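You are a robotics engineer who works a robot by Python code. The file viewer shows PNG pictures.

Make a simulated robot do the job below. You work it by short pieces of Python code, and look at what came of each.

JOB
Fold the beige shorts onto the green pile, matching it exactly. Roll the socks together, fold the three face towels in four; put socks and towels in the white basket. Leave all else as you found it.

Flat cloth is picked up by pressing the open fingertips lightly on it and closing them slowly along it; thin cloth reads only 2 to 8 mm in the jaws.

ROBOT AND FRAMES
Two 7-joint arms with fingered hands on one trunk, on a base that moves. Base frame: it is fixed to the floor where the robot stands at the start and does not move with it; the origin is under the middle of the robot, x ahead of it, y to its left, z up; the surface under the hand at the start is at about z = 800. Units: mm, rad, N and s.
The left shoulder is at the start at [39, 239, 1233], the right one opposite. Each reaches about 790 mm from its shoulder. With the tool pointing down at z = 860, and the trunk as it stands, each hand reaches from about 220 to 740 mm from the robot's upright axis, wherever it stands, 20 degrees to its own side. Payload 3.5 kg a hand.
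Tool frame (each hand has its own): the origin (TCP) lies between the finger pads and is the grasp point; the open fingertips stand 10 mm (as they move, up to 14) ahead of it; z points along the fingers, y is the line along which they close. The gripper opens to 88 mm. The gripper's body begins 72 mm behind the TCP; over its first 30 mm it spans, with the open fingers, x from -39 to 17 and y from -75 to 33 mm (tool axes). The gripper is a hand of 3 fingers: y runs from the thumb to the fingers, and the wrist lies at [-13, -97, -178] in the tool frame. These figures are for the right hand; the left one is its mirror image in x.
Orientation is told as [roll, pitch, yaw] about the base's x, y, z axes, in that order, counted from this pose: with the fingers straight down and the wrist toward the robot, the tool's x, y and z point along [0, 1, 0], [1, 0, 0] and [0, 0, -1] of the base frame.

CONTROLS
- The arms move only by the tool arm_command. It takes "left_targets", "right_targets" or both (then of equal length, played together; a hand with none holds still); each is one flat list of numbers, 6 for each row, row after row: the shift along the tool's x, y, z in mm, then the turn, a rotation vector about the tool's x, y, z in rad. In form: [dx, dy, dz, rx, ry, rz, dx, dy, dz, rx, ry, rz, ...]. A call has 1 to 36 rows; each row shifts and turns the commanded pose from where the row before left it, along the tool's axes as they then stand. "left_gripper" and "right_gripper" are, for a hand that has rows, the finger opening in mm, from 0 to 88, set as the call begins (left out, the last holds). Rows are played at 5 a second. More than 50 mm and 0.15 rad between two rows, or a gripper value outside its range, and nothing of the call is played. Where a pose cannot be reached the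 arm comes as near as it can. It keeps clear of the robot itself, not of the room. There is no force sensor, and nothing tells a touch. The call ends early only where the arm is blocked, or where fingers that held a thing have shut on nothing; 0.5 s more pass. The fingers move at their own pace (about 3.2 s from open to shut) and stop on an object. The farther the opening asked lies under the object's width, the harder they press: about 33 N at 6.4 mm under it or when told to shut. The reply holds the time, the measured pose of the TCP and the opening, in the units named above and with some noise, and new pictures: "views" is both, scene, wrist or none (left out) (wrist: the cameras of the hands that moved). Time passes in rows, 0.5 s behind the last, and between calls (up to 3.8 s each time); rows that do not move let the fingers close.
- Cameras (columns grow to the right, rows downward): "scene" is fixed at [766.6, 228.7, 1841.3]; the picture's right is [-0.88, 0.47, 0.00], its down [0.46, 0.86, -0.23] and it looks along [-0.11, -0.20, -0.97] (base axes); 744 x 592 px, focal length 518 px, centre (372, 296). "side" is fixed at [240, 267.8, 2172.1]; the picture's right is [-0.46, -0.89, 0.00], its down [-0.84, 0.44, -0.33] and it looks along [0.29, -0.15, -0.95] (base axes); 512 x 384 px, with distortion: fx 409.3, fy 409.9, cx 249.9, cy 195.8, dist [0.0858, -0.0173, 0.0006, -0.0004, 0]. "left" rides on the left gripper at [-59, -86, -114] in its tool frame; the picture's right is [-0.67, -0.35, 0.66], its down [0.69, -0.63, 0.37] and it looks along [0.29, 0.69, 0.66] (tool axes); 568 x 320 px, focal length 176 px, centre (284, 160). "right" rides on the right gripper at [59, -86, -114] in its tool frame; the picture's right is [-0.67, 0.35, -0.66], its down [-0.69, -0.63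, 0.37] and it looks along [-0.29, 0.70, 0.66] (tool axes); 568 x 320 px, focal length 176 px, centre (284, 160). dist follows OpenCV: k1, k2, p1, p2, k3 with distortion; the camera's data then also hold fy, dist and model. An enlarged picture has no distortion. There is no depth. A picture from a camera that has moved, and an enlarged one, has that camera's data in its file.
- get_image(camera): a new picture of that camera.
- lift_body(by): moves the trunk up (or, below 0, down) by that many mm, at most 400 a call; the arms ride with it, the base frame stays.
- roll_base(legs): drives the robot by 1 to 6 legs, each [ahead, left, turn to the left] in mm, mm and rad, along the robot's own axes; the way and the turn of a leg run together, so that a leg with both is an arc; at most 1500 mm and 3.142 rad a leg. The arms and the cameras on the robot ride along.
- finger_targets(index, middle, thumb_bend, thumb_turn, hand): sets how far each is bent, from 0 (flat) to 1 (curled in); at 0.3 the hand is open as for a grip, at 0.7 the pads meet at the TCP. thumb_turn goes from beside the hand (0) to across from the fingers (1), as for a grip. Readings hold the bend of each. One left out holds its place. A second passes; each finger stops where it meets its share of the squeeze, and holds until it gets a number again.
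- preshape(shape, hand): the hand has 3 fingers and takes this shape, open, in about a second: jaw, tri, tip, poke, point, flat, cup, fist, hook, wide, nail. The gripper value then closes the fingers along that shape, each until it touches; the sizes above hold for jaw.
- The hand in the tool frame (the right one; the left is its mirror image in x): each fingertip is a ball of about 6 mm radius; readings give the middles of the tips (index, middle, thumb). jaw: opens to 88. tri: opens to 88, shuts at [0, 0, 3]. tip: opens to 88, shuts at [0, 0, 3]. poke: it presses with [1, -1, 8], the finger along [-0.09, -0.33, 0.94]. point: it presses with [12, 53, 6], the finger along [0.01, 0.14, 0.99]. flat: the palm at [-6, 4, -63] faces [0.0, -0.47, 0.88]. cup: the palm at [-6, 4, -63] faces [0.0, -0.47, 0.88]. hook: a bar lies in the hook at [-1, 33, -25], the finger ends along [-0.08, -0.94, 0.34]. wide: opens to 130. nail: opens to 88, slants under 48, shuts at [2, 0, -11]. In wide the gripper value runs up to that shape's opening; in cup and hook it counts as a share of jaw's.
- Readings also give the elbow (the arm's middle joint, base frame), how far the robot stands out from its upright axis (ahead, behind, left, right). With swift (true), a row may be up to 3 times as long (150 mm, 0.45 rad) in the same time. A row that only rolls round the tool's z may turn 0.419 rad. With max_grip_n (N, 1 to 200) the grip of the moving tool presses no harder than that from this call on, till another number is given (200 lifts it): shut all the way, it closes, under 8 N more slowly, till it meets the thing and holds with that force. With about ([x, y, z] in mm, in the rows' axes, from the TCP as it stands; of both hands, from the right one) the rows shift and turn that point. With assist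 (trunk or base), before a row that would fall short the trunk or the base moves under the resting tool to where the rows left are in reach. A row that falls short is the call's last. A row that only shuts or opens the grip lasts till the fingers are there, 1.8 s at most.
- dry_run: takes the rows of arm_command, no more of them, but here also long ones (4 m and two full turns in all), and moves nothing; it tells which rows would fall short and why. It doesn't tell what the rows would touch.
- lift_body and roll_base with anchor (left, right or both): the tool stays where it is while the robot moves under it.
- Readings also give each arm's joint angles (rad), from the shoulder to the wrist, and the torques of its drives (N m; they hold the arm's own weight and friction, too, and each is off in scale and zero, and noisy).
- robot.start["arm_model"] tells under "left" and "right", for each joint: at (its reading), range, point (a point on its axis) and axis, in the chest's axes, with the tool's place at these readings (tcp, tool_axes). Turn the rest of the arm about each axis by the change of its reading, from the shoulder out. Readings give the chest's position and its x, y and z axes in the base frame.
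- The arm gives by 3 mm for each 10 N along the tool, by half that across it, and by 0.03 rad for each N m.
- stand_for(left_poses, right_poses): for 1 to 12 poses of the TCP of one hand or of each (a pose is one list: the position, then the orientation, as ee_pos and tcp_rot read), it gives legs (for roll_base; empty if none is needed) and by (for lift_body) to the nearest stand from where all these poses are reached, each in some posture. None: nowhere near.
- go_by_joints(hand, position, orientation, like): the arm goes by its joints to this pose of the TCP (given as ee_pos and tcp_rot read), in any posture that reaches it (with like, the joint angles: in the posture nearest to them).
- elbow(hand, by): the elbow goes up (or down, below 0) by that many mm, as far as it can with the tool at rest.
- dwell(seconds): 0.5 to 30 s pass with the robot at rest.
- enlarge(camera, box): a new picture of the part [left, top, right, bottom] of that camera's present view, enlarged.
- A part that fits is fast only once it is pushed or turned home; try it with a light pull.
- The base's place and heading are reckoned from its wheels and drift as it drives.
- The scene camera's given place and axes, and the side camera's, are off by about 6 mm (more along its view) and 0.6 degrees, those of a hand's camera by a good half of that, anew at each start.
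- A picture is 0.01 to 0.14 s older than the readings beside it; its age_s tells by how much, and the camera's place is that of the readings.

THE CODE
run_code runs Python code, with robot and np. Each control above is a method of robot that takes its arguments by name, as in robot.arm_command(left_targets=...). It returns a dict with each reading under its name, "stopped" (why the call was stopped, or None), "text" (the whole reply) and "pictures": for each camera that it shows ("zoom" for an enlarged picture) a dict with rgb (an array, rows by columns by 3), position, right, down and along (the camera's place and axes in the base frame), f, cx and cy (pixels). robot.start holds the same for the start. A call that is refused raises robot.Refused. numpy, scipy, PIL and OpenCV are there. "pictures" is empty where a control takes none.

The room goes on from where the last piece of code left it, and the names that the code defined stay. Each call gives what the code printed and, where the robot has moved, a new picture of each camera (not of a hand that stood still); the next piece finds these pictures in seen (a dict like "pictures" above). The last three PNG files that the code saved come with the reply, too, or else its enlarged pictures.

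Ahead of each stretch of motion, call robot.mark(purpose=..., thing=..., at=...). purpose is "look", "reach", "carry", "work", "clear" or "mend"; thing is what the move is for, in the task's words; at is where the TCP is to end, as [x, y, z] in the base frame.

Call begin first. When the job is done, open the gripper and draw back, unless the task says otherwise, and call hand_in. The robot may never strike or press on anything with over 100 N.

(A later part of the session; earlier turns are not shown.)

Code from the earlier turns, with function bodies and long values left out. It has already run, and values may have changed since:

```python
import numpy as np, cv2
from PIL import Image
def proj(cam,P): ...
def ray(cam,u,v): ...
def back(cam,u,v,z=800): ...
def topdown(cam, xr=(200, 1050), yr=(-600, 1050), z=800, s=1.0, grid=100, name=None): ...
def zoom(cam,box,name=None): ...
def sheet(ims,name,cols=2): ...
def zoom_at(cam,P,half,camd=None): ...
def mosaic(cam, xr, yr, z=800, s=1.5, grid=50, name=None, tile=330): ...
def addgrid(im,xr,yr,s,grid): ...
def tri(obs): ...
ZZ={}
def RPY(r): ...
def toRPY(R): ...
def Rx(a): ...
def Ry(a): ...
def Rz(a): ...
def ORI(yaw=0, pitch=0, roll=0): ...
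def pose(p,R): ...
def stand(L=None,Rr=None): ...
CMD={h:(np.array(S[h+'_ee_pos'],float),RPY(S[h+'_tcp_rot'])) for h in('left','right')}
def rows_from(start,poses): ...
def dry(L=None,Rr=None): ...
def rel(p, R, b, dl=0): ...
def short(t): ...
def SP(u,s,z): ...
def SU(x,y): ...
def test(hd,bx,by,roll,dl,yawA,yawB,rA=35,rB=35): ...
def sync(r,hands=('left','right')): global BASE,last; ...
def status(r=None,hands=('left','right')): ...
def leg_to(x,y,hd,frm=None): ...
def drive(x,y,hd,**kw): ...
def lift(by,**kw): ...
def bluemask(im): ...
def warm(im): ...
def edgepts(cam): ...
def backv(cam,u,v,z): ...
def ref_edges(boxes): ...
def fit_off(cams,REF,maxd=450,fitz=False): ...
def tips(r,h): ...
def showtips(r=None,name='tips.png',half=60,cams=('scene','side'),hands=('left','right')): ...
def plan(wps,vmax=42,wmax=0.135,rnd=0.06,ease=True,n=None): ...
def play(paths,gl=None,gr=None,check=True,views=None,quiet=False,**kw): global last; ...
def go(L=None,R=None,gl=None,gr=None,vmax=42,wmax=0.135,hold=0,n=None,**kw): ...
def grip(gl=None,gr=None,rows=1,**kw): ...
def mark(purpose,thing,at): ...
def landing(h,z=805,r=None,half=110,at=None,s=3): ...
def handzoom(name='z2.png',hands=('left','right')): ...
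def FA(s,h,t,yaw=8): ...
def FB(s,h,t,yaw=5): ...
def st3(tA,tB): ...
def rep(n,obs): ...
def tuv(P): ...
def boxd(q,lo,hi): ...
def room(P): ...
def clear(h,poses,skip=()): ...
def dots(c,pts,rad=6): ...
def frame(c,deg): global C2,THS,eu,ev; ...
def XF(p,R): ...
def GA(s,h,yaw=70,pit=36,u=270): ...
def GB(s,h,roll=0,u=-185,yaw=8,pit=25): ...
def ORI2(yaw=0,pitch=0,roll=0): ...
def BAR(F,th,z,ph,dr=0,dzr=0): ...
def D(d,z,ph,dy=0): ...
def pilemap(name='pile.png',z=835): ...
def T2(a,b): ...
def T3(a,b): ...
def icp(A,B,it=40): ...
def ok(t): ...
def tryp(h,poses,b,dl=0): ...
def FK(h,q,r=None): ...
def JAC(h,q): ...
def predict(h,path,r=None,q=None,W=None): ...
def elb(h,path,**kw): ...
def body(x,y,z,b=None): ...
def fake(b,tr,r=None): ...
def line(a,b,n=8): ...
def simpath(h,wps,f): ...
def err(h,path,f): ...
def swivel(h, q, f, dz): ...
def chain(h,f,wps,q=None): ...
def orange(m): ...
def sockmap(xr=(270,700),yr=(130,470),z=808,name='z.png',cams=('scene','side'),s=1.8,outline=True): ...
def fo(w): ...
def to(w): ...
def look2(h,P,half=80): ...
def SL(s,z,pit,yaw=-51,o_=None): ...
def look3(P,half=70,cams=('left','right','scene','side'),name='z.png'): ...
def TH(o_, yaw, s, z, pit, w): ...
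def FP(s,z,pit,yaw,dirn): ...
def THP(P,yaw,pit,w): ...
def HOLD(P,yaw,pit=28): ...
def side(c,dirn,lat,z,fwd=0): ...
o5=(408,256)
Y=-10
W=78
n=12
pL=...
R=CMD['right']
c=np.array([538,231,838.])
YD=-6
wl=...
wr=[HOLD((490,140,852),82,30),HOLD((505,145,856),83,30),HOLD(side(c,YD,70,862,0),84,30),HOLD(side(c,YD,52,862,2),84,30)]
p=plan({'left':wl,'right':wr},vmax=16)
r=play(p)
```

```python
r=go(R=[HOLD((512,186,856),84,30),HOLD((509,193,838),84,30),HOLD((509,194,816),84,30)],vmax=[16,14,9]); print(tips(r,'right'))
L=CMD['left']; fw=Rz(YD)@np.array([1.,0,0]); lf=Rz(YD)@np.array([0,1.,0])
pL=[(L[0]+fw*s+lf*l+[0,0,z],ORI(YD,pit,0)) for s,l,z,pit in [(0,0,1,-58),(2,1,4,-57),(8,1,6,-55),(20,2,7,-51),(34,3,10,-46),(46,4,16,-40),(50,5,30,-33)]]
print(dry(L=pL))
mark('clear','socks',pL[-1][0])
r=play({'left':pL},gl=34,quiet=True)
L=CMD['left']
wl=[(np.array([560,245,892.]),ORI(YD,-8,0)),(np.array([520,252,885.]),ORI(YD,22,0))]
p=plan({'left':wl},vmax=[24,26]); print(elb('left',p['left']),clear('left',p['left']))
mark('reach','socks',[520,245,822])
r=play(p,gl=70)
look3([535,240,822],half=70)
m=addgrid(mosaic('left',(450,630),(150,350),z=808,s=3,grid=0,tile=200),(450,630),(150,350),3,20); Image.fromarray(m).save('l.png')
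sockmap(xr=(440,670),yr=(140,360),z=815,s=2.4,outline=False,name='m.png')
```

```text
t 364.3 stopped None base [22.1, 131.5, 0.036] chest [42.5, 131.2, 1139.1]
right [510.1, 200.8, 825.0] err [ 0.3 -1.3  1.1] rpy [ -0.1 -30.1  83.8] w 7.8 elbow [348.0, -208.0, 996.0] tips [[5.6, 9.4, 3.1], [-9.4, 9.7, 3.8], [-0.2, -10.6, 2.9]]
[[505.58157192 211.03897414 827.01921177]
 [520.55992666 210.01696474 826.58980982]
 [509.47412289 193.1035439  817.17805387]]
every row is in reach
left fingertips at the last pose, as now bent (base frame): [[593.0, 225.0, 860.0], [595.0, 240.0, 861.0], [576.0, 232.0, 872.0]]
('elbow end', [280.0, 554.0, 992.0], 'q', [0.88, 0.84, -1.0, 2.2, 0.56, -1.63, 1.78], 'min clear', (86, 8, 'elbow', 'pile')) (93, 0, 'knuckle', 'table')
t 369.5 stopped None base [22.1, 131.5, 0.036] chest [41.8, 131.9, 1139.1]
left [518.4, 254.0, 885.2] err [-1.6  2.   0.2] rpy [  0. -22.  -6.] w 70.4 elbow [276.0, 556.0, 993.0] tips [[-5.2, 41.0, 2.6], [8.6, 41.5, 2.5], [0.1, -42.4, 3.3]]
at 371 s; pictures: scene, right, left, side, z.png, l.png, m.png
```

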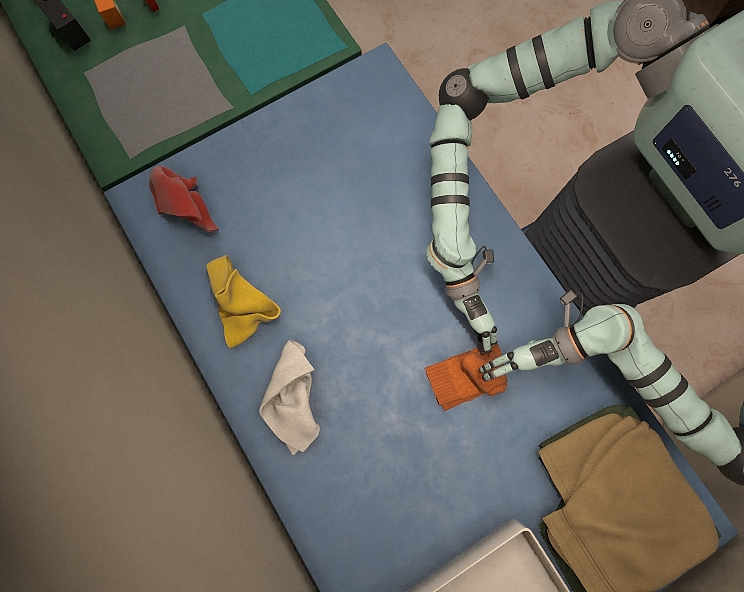

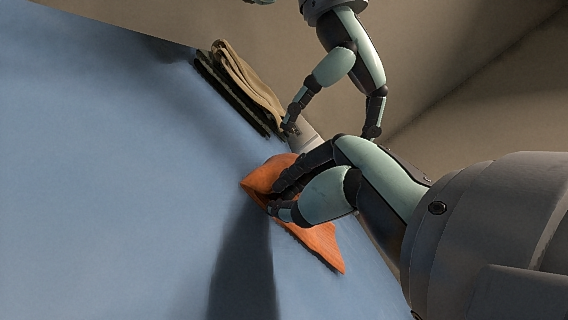

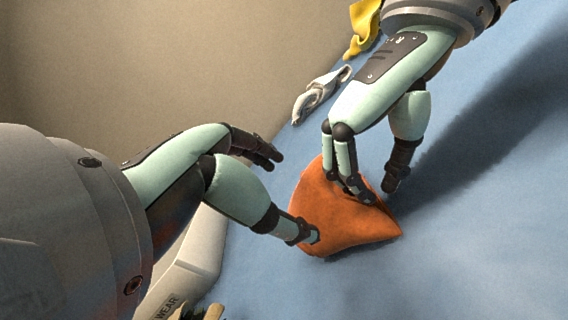

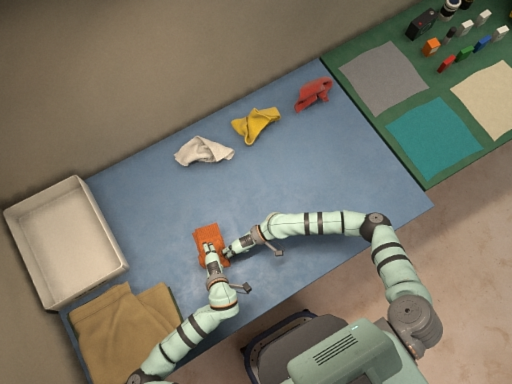

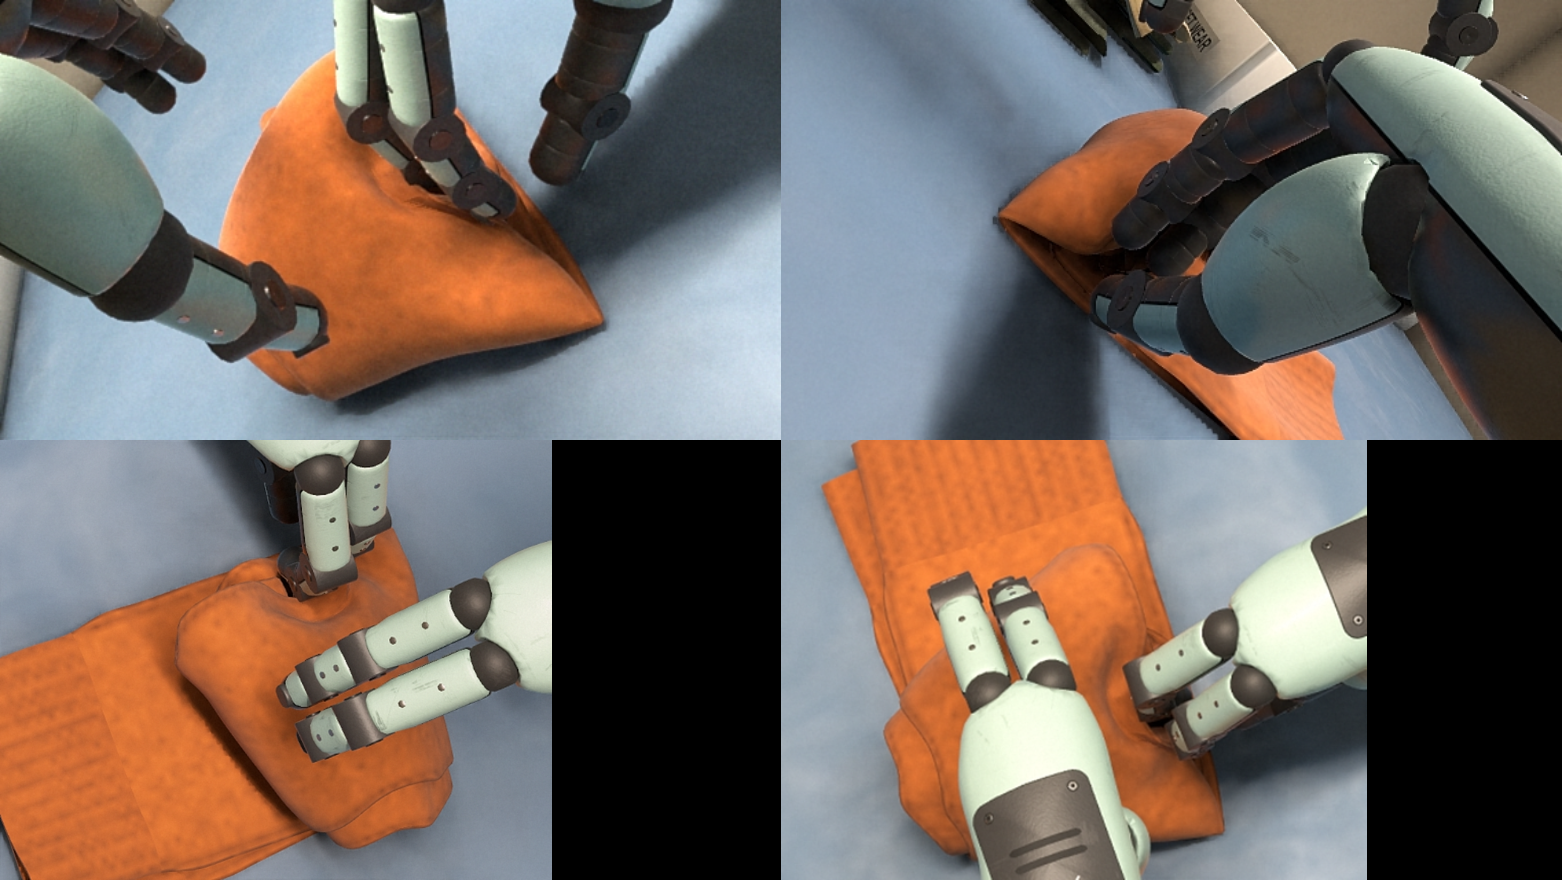

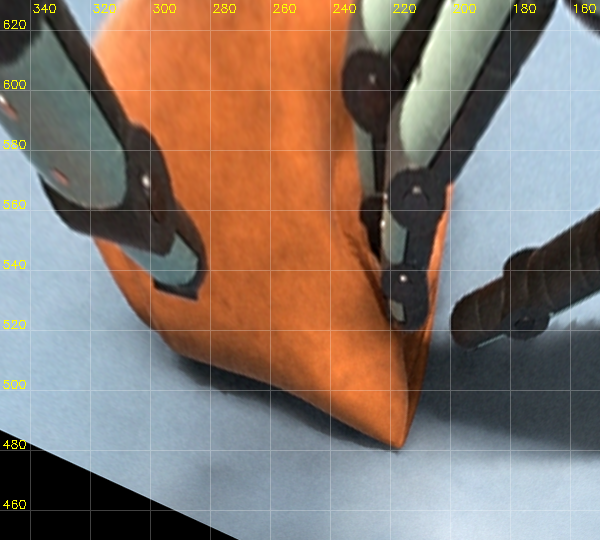

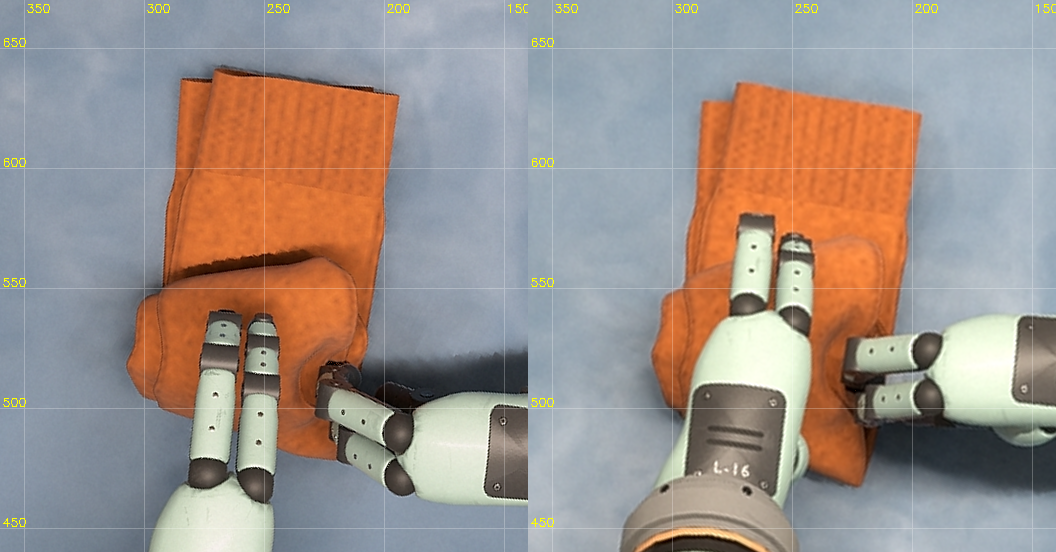

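```python
R=CMD['right']
o6=(488,254); Y=-5; W=70
wl=[TH(o6,Y,-18,836,27,W),TH(o6,Y,-12,809,27,W),TH(o6,Y,-2,806.4,27,W)]
wr=[(R[0]+[-1,-4,10],R[1]),HOLD((515,150,850),84,30),HOLD((545,135,850),85,30)]
p=plan({'left':wl,'right':wr},vmax=[16,20,22]); print(len(p['left']))
for h in p: print(h,clear(h,p[h]),elb(h,p[h]))
r=play(p,gl=W); print(tips(r,'left'))
n=10
pL=[TH(o6,Y,-2+40*min(1,(i+0.8)/9),806.5+1.0*min(1,(i+1)/9),27+9*min(1,(i+1)/9),max(22,W-(i+0.7)*5.5)) for i in range(n)]
mark('work','socks',pL[-1][0])
r=play({'left':pL},gl=0,max_grip_n=8); print(tips(r,'left'))
look3([540,245,822],half=75)
```

```text
8
left (65, 7, 'palm', 'table') ('elbow end', [260.0, 548.0, 964.0], 'q', [0.78, 0.79, -1.12, 2.08, 0.22, -1.48, 1.85], 'min clear', (55, 7, 'fore', 'pile'))
right (59, 0, 'palm', 'table') ('elbow end', [345.0, -233.0, 1010.0], 'q', [1.04, 0.73, -1.03, 1.45, 2.38, -0.74, -1.02], 'min clear', (75, 0, 'w', 'table'))
t 377.3 stopped None base [22.1, 131.5, 0.036] chest [41.6, 131.6, 1138.5]
left [520.0, 252.2, 829.1] err [-2.   1.2  1.1] rpy [ -0.1 -27.   -5. ] w 70.4 elbow [257.0, 550.0, 964.0] tips [[-5.2, 41.0, 2.6], [8.6, 41.5, 2.5], [0.1, -42.4, 3.3]]
right [545.1, 142.8, 858.1] err [-0.6 -0.3  0.2] rpy [ -0.1 -29.9  85. ] w 7.1 elbow [343.0, -235.0, 1009.0] tips [[5.3, 9.6, 2.8], [-9.1, 10.3, 4.5], [-0.2, -10.6, 2.9]]
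[[557.11590637 243.73779347 845.39725605]
 [558.72615054 257.44991208 845.68866142]
 [483.85963204 255.44592335 806.91897692]]
t 379.7 stopped None base [22.1, 131.5, 0.036] chest [41.7, 131.7, 1138.4]
left [536.9, 250.6, 821.8] err [-1.8  1.   1.5] rpy [ -0.2 -35.9  -4.9] w 10.9 elbow [250.0, 545.0, 952.0] tips [[-4.9, 10.0, 4.0], [9.7, 9.9, 4.3], [0.7, -18.4, 2.4]]
[[546.87567117 244.8097724  824.43993355]
 [548.24992855 259.34448244 824.10285665]
 [523.51855444 252.4490166  809.05919734]]
at 380 s; pictures: scene, right, left, side, z.png
```

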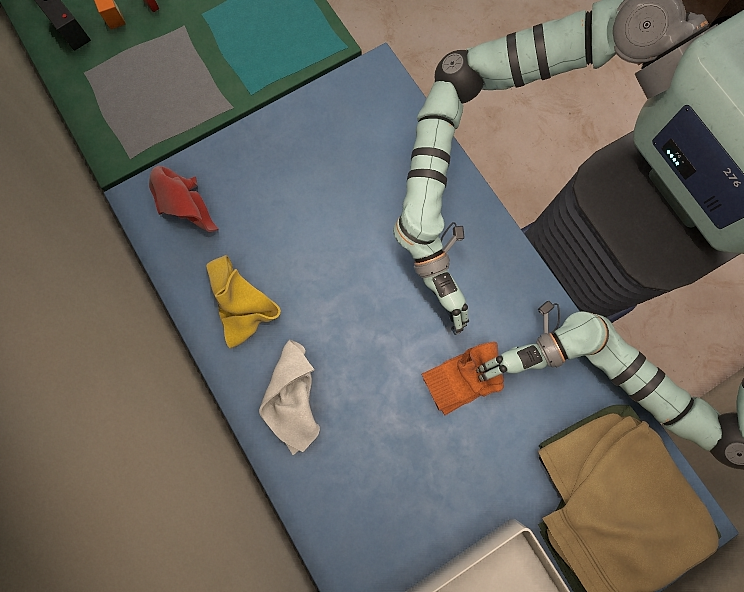

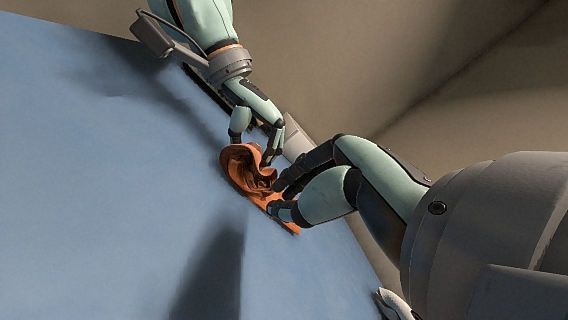

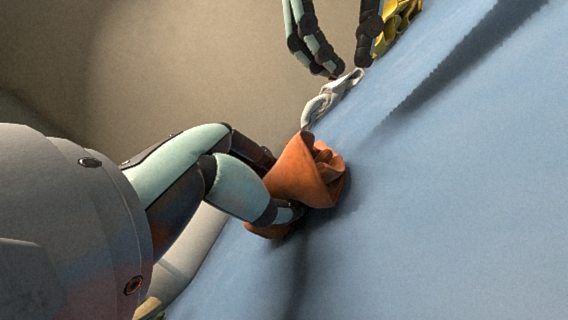

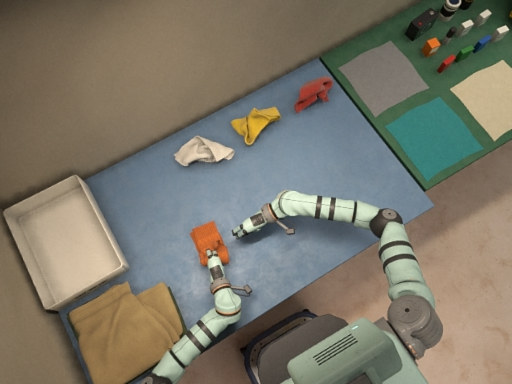

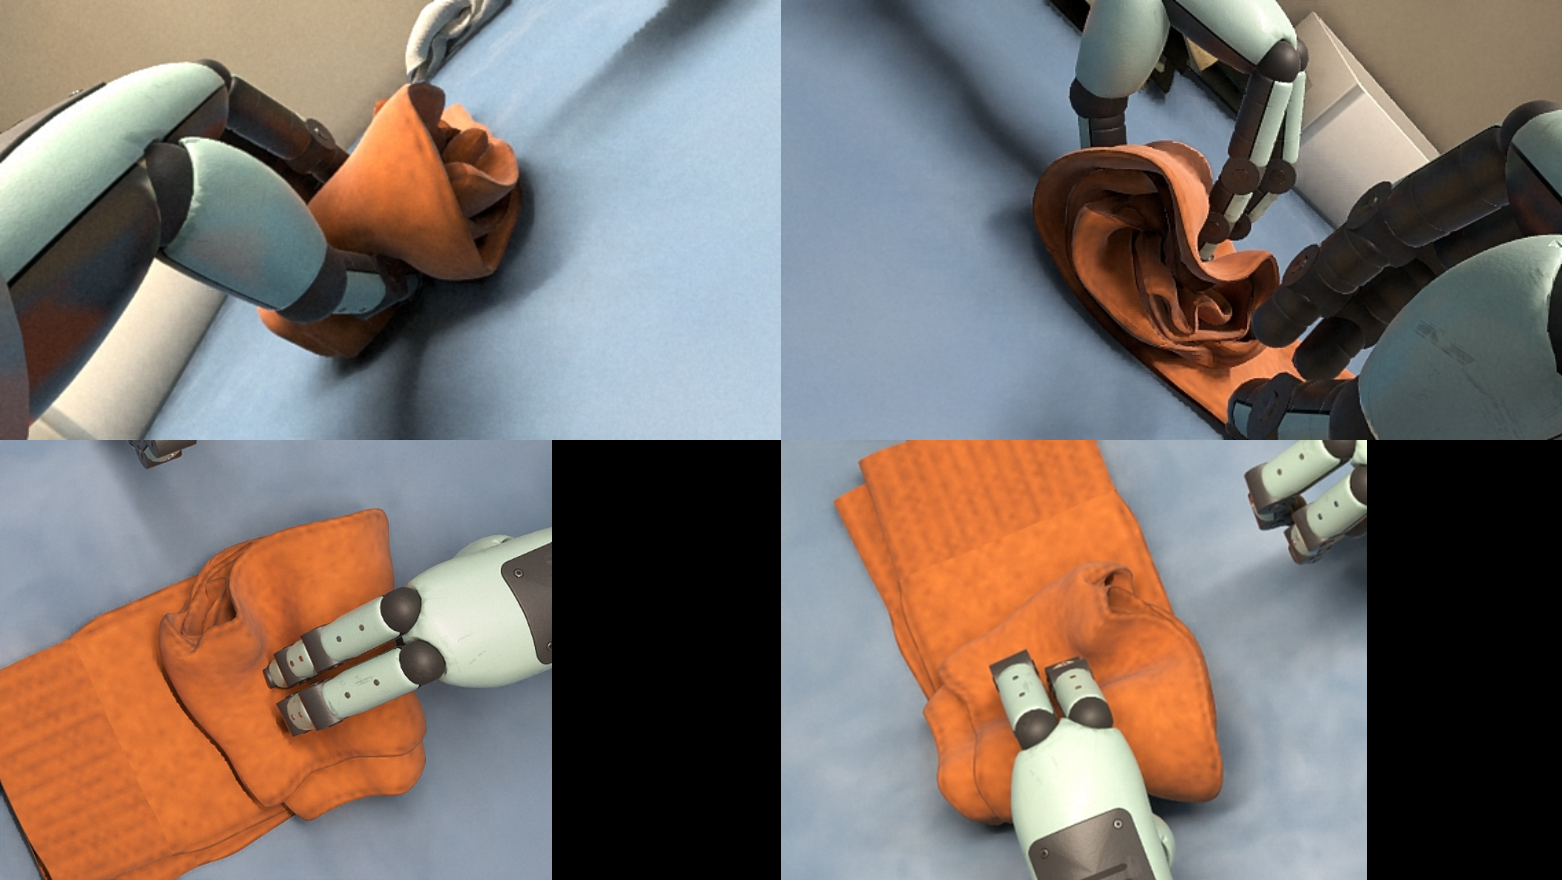

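```python
L=CMD['left']
c=np.array([586,240,836.]); YD=-7
wl=[(np.array([542,249,834.]),ORI(-5,18,0)),(np.array([560,246,846.]),ORI(-6,-12,0)),(np.array([578,242,843.]),ORI(-7,-36,0)),(c,ORI(YD,-50,0))]
p=plan({'left':wl},vmax=16)
print(len(p['left']),clear('left',p['left']),elb('left',p['left']))
print(dry(L=p['left']+[(c+[25,0,8],ORI(YD,-42,0)),(c+[42,0,20],ORI(YD,-30,0))]))
r=play(p)
look3([585,243,828],half=75)
```

```text
13 (40, 12, 'knuckle', 'table') ('elbow end', [375.0, 272.0, 1096.0], 'q', [1.57, 0.07, -1.03, 0.08, 1.92, -1.92, 0.74], 'min clear', (37, 0, 'fore', 'pile'))
every row is in reach
left fingertips at the last pose, as now bent (base frame): [[631.0, 235.0, 850.0], [633.0, 249.0, 850.0], [611.0, 243.0, 863.0]]
t 383.9 stopped None base [22.1, 131.5, 0.036] chest [43.1, 131.3, 1138.5]
left [586.7, 241.0, 836.1] err [0.7 1.  0.1] rpy [ 0.  49.8 -7.1] w 6.5 elbow [381.0, 302.0, 1089.0] tips [[-5.6, 4.6, 3.6], [9.8, 5.1, 2.8], [0.4, -18.2, 3.7]]
at 384 s; pictures: scene, left, side, z.png
```

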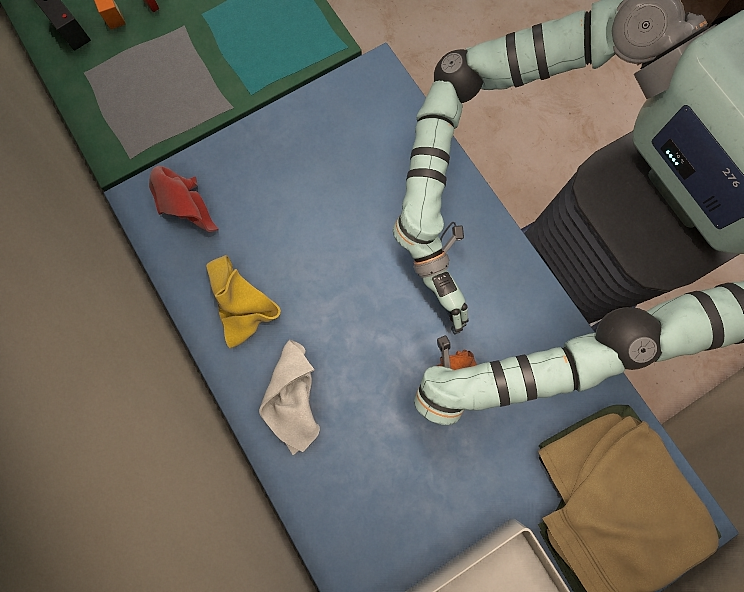

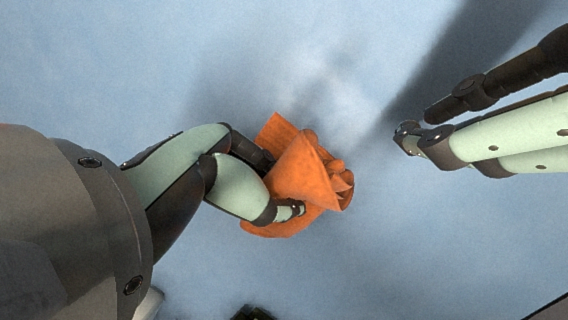

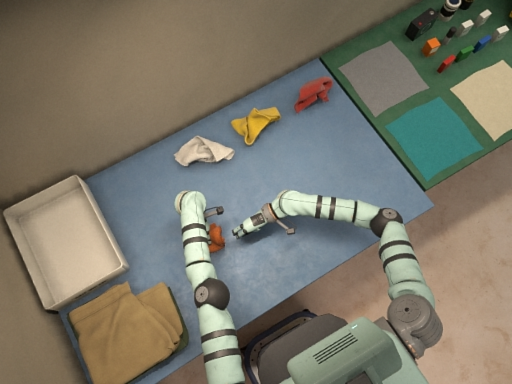

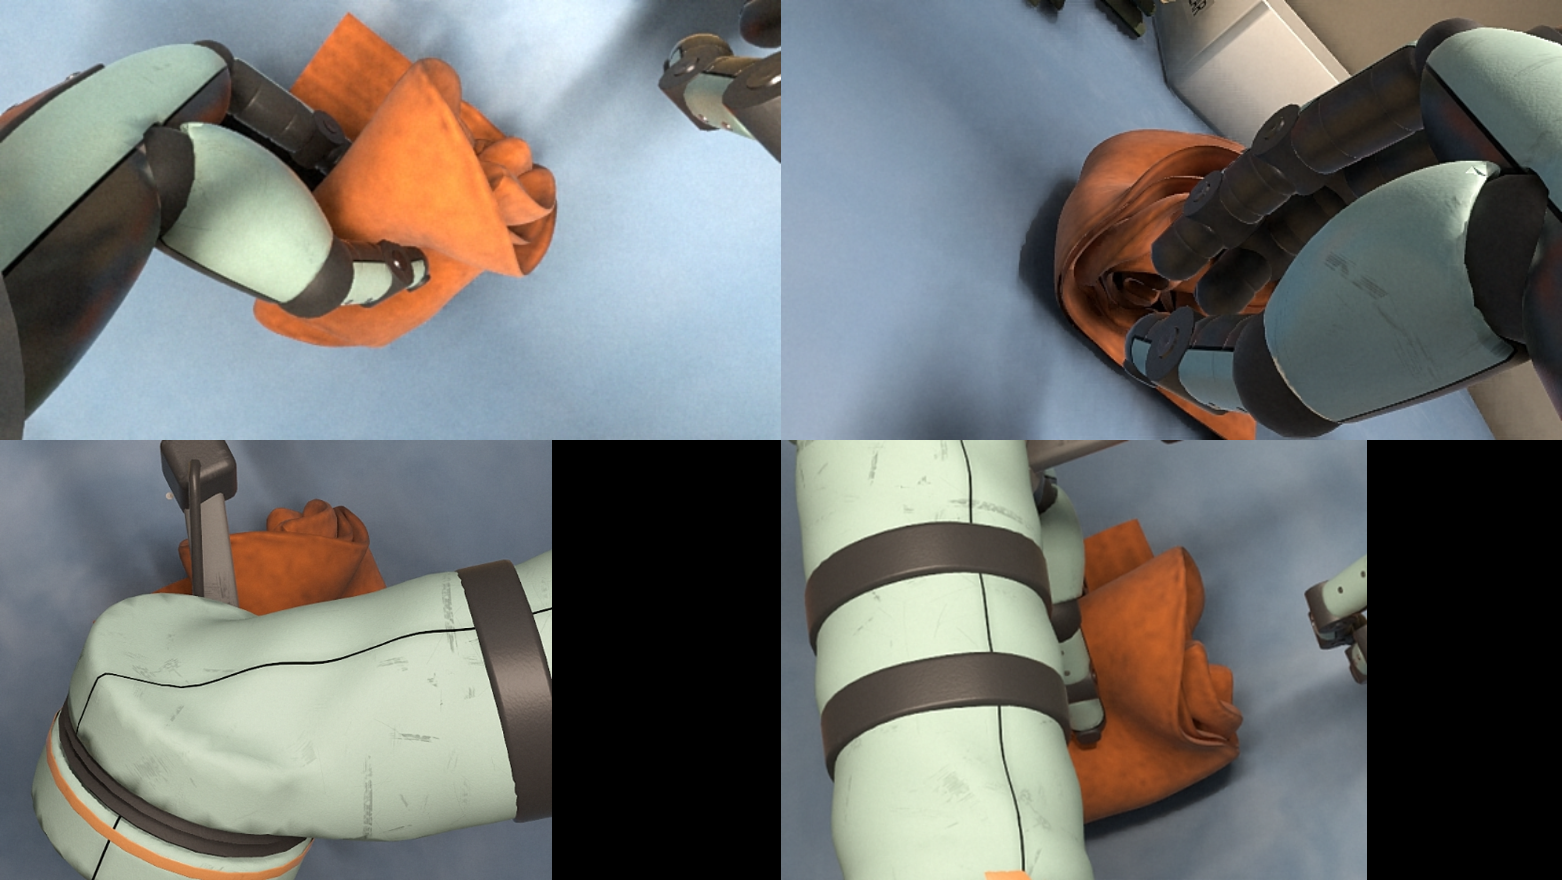

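```python
L=CMD['left']; R=CMD['right']; fw=Rz(YD)@np.array([1.,0,0])
pL=[(L[0]+fw*s+[0,0,z],ORI(YD,pit,0)) for s,z,pit in [(1,0,-49),(5,2,-47),(12,3,-45),(22,5,-42),(33,8,-37),(42,15,-31),(46,30,-24)]]
mark('clear','socks',[590,290,930])
r=play({'left':pL},gl=36,quiet=True)
wl=[(np.array([625,250,900.]),ORI(YD,-12,0)),(np.array([620,320,945.]),ORI(-10,12,0))]
p=plan({'left':wl},vmax=[24,36]); print(elb('left',p['left']),clear('left',p['left']))
r=play(p,gl=60)
look3([595,243,825],half=75)
sockmap(xr=(490,700),yr=(140,360),z=820,s=2.6,outline=False,name='m.png')
```

```text
('elbow end', [301.0, 558.0, 1031.0], 'q', [0.99, 0.88, -0.67, 1.83, 1.06, -1.42, 1.17], 'min clear', (122, 6, 'elbow', 'wallL')) (101, 0, 'knuckle', 'table')
t 388.6 stopped None base [22.1, 131.5, 0.036] chest [42.4, 131.9, 1138.7]
left [618.7, 321.4, 946.0] err [-1.3  1.4  1. ] rpy [  0.3 -12.3  -9.8] w 60.5 elbow [297.0, 560.0, 1031.0] tips [[-5.1, 36.0, 3.4], [10.1, 36.0, 3.1], [0.7, -36.8, 2.6]]
at 389 s; pictures: scene, left, side, z.png, m.png
```

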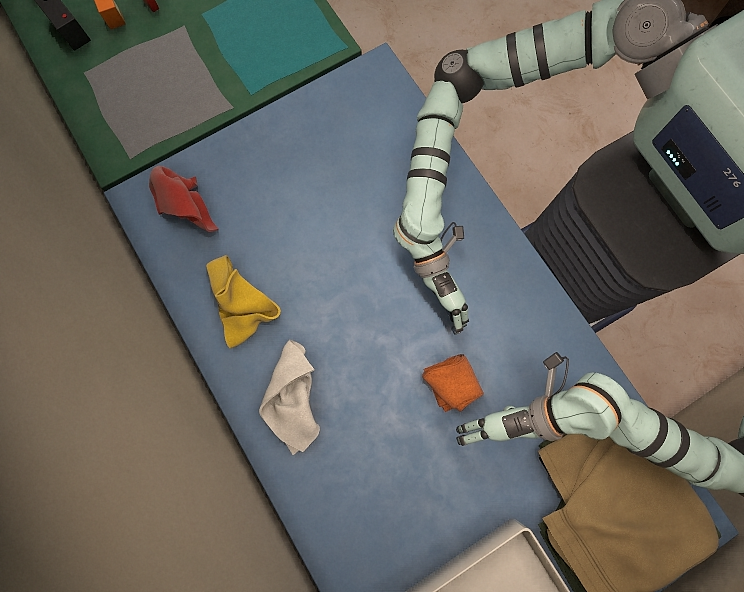

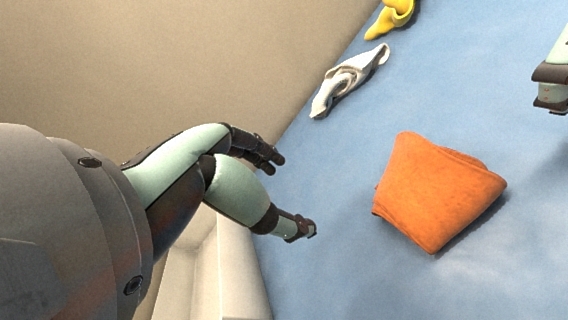

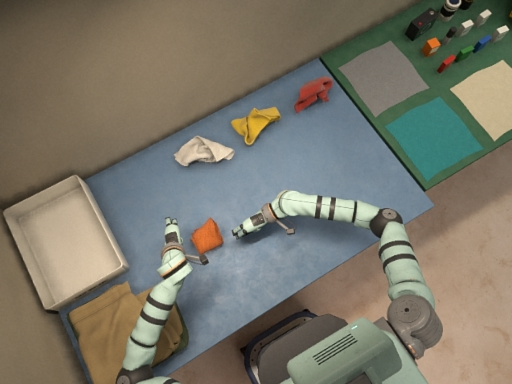

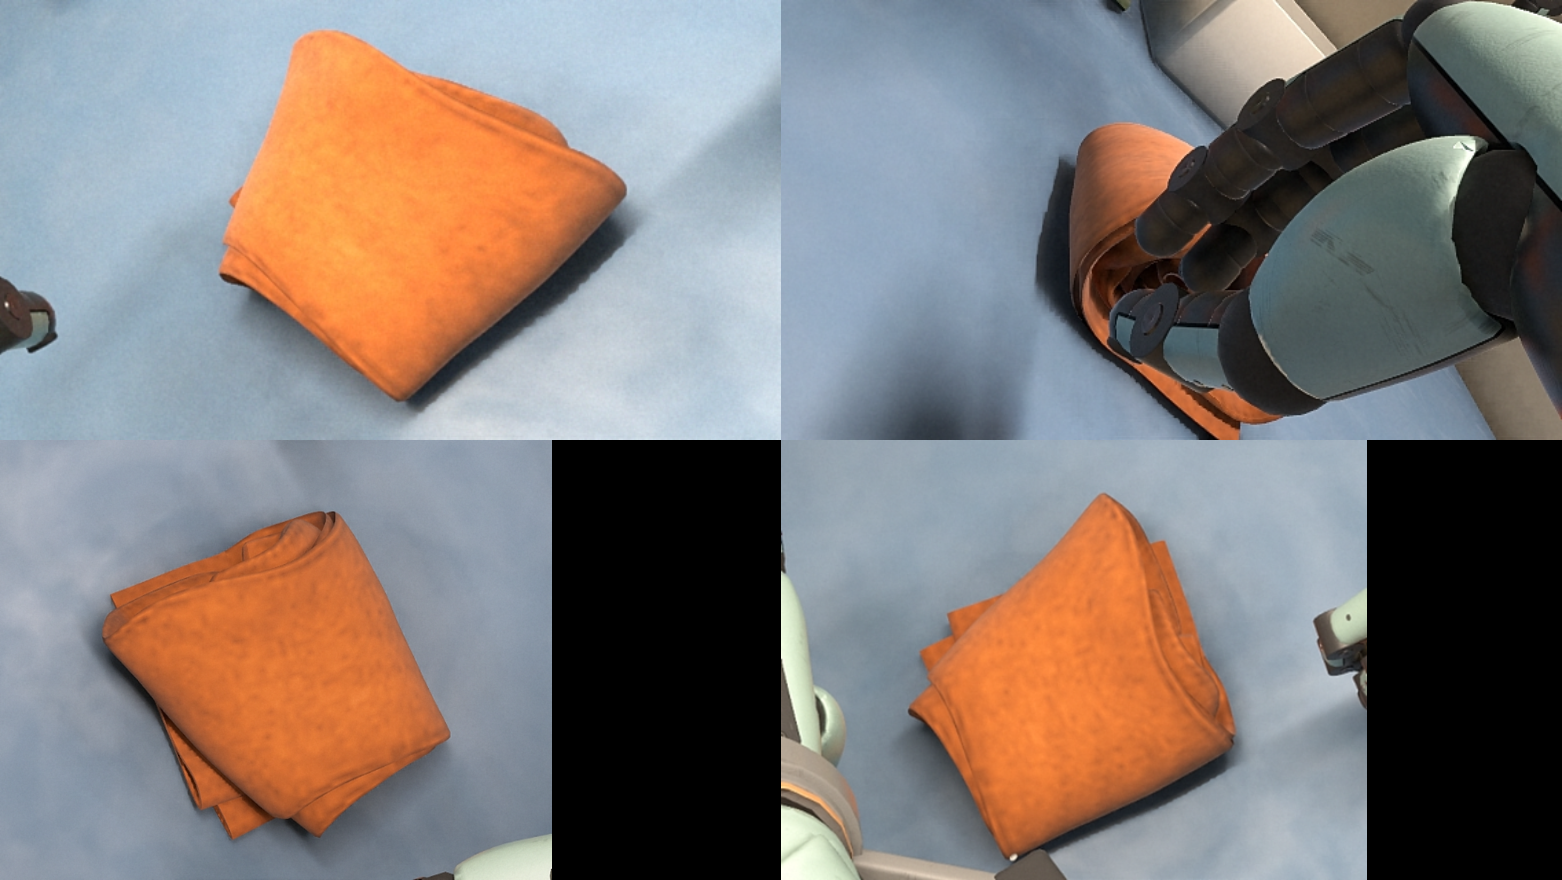

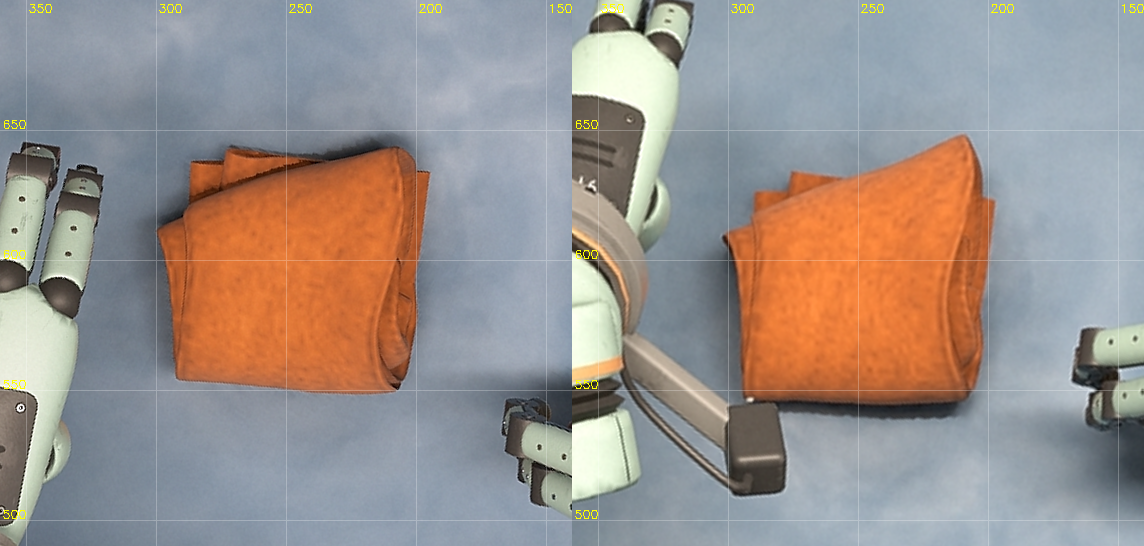

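```python
TW={'white':(885,110),'yellow':(900,-115),'red':(915,-350)}
def study(n,name,half=125):
    P=[*TW[n],825]; ims=[]
    for c in ('scene','side','left','right'):
        try:
            cd=robot.get_image(camera=c)['pictures'][c]
            z=zoom_at(c,P,half if c in('scene','side') else half*0.75,cd); ZZ[n,c]=z
            ims.append(z['rgb'])
        except Exception as e: print(n,c,e)
    sheet(ims,name)
ZZ={}
for n in TW: study(n,n+'.png')
```

```text
yellow right 1066 is not a number from 0 to 320
red left -58 is not a number from 0 to 320
at 389 s; pictures: white.png, yellow.png, red.png
```

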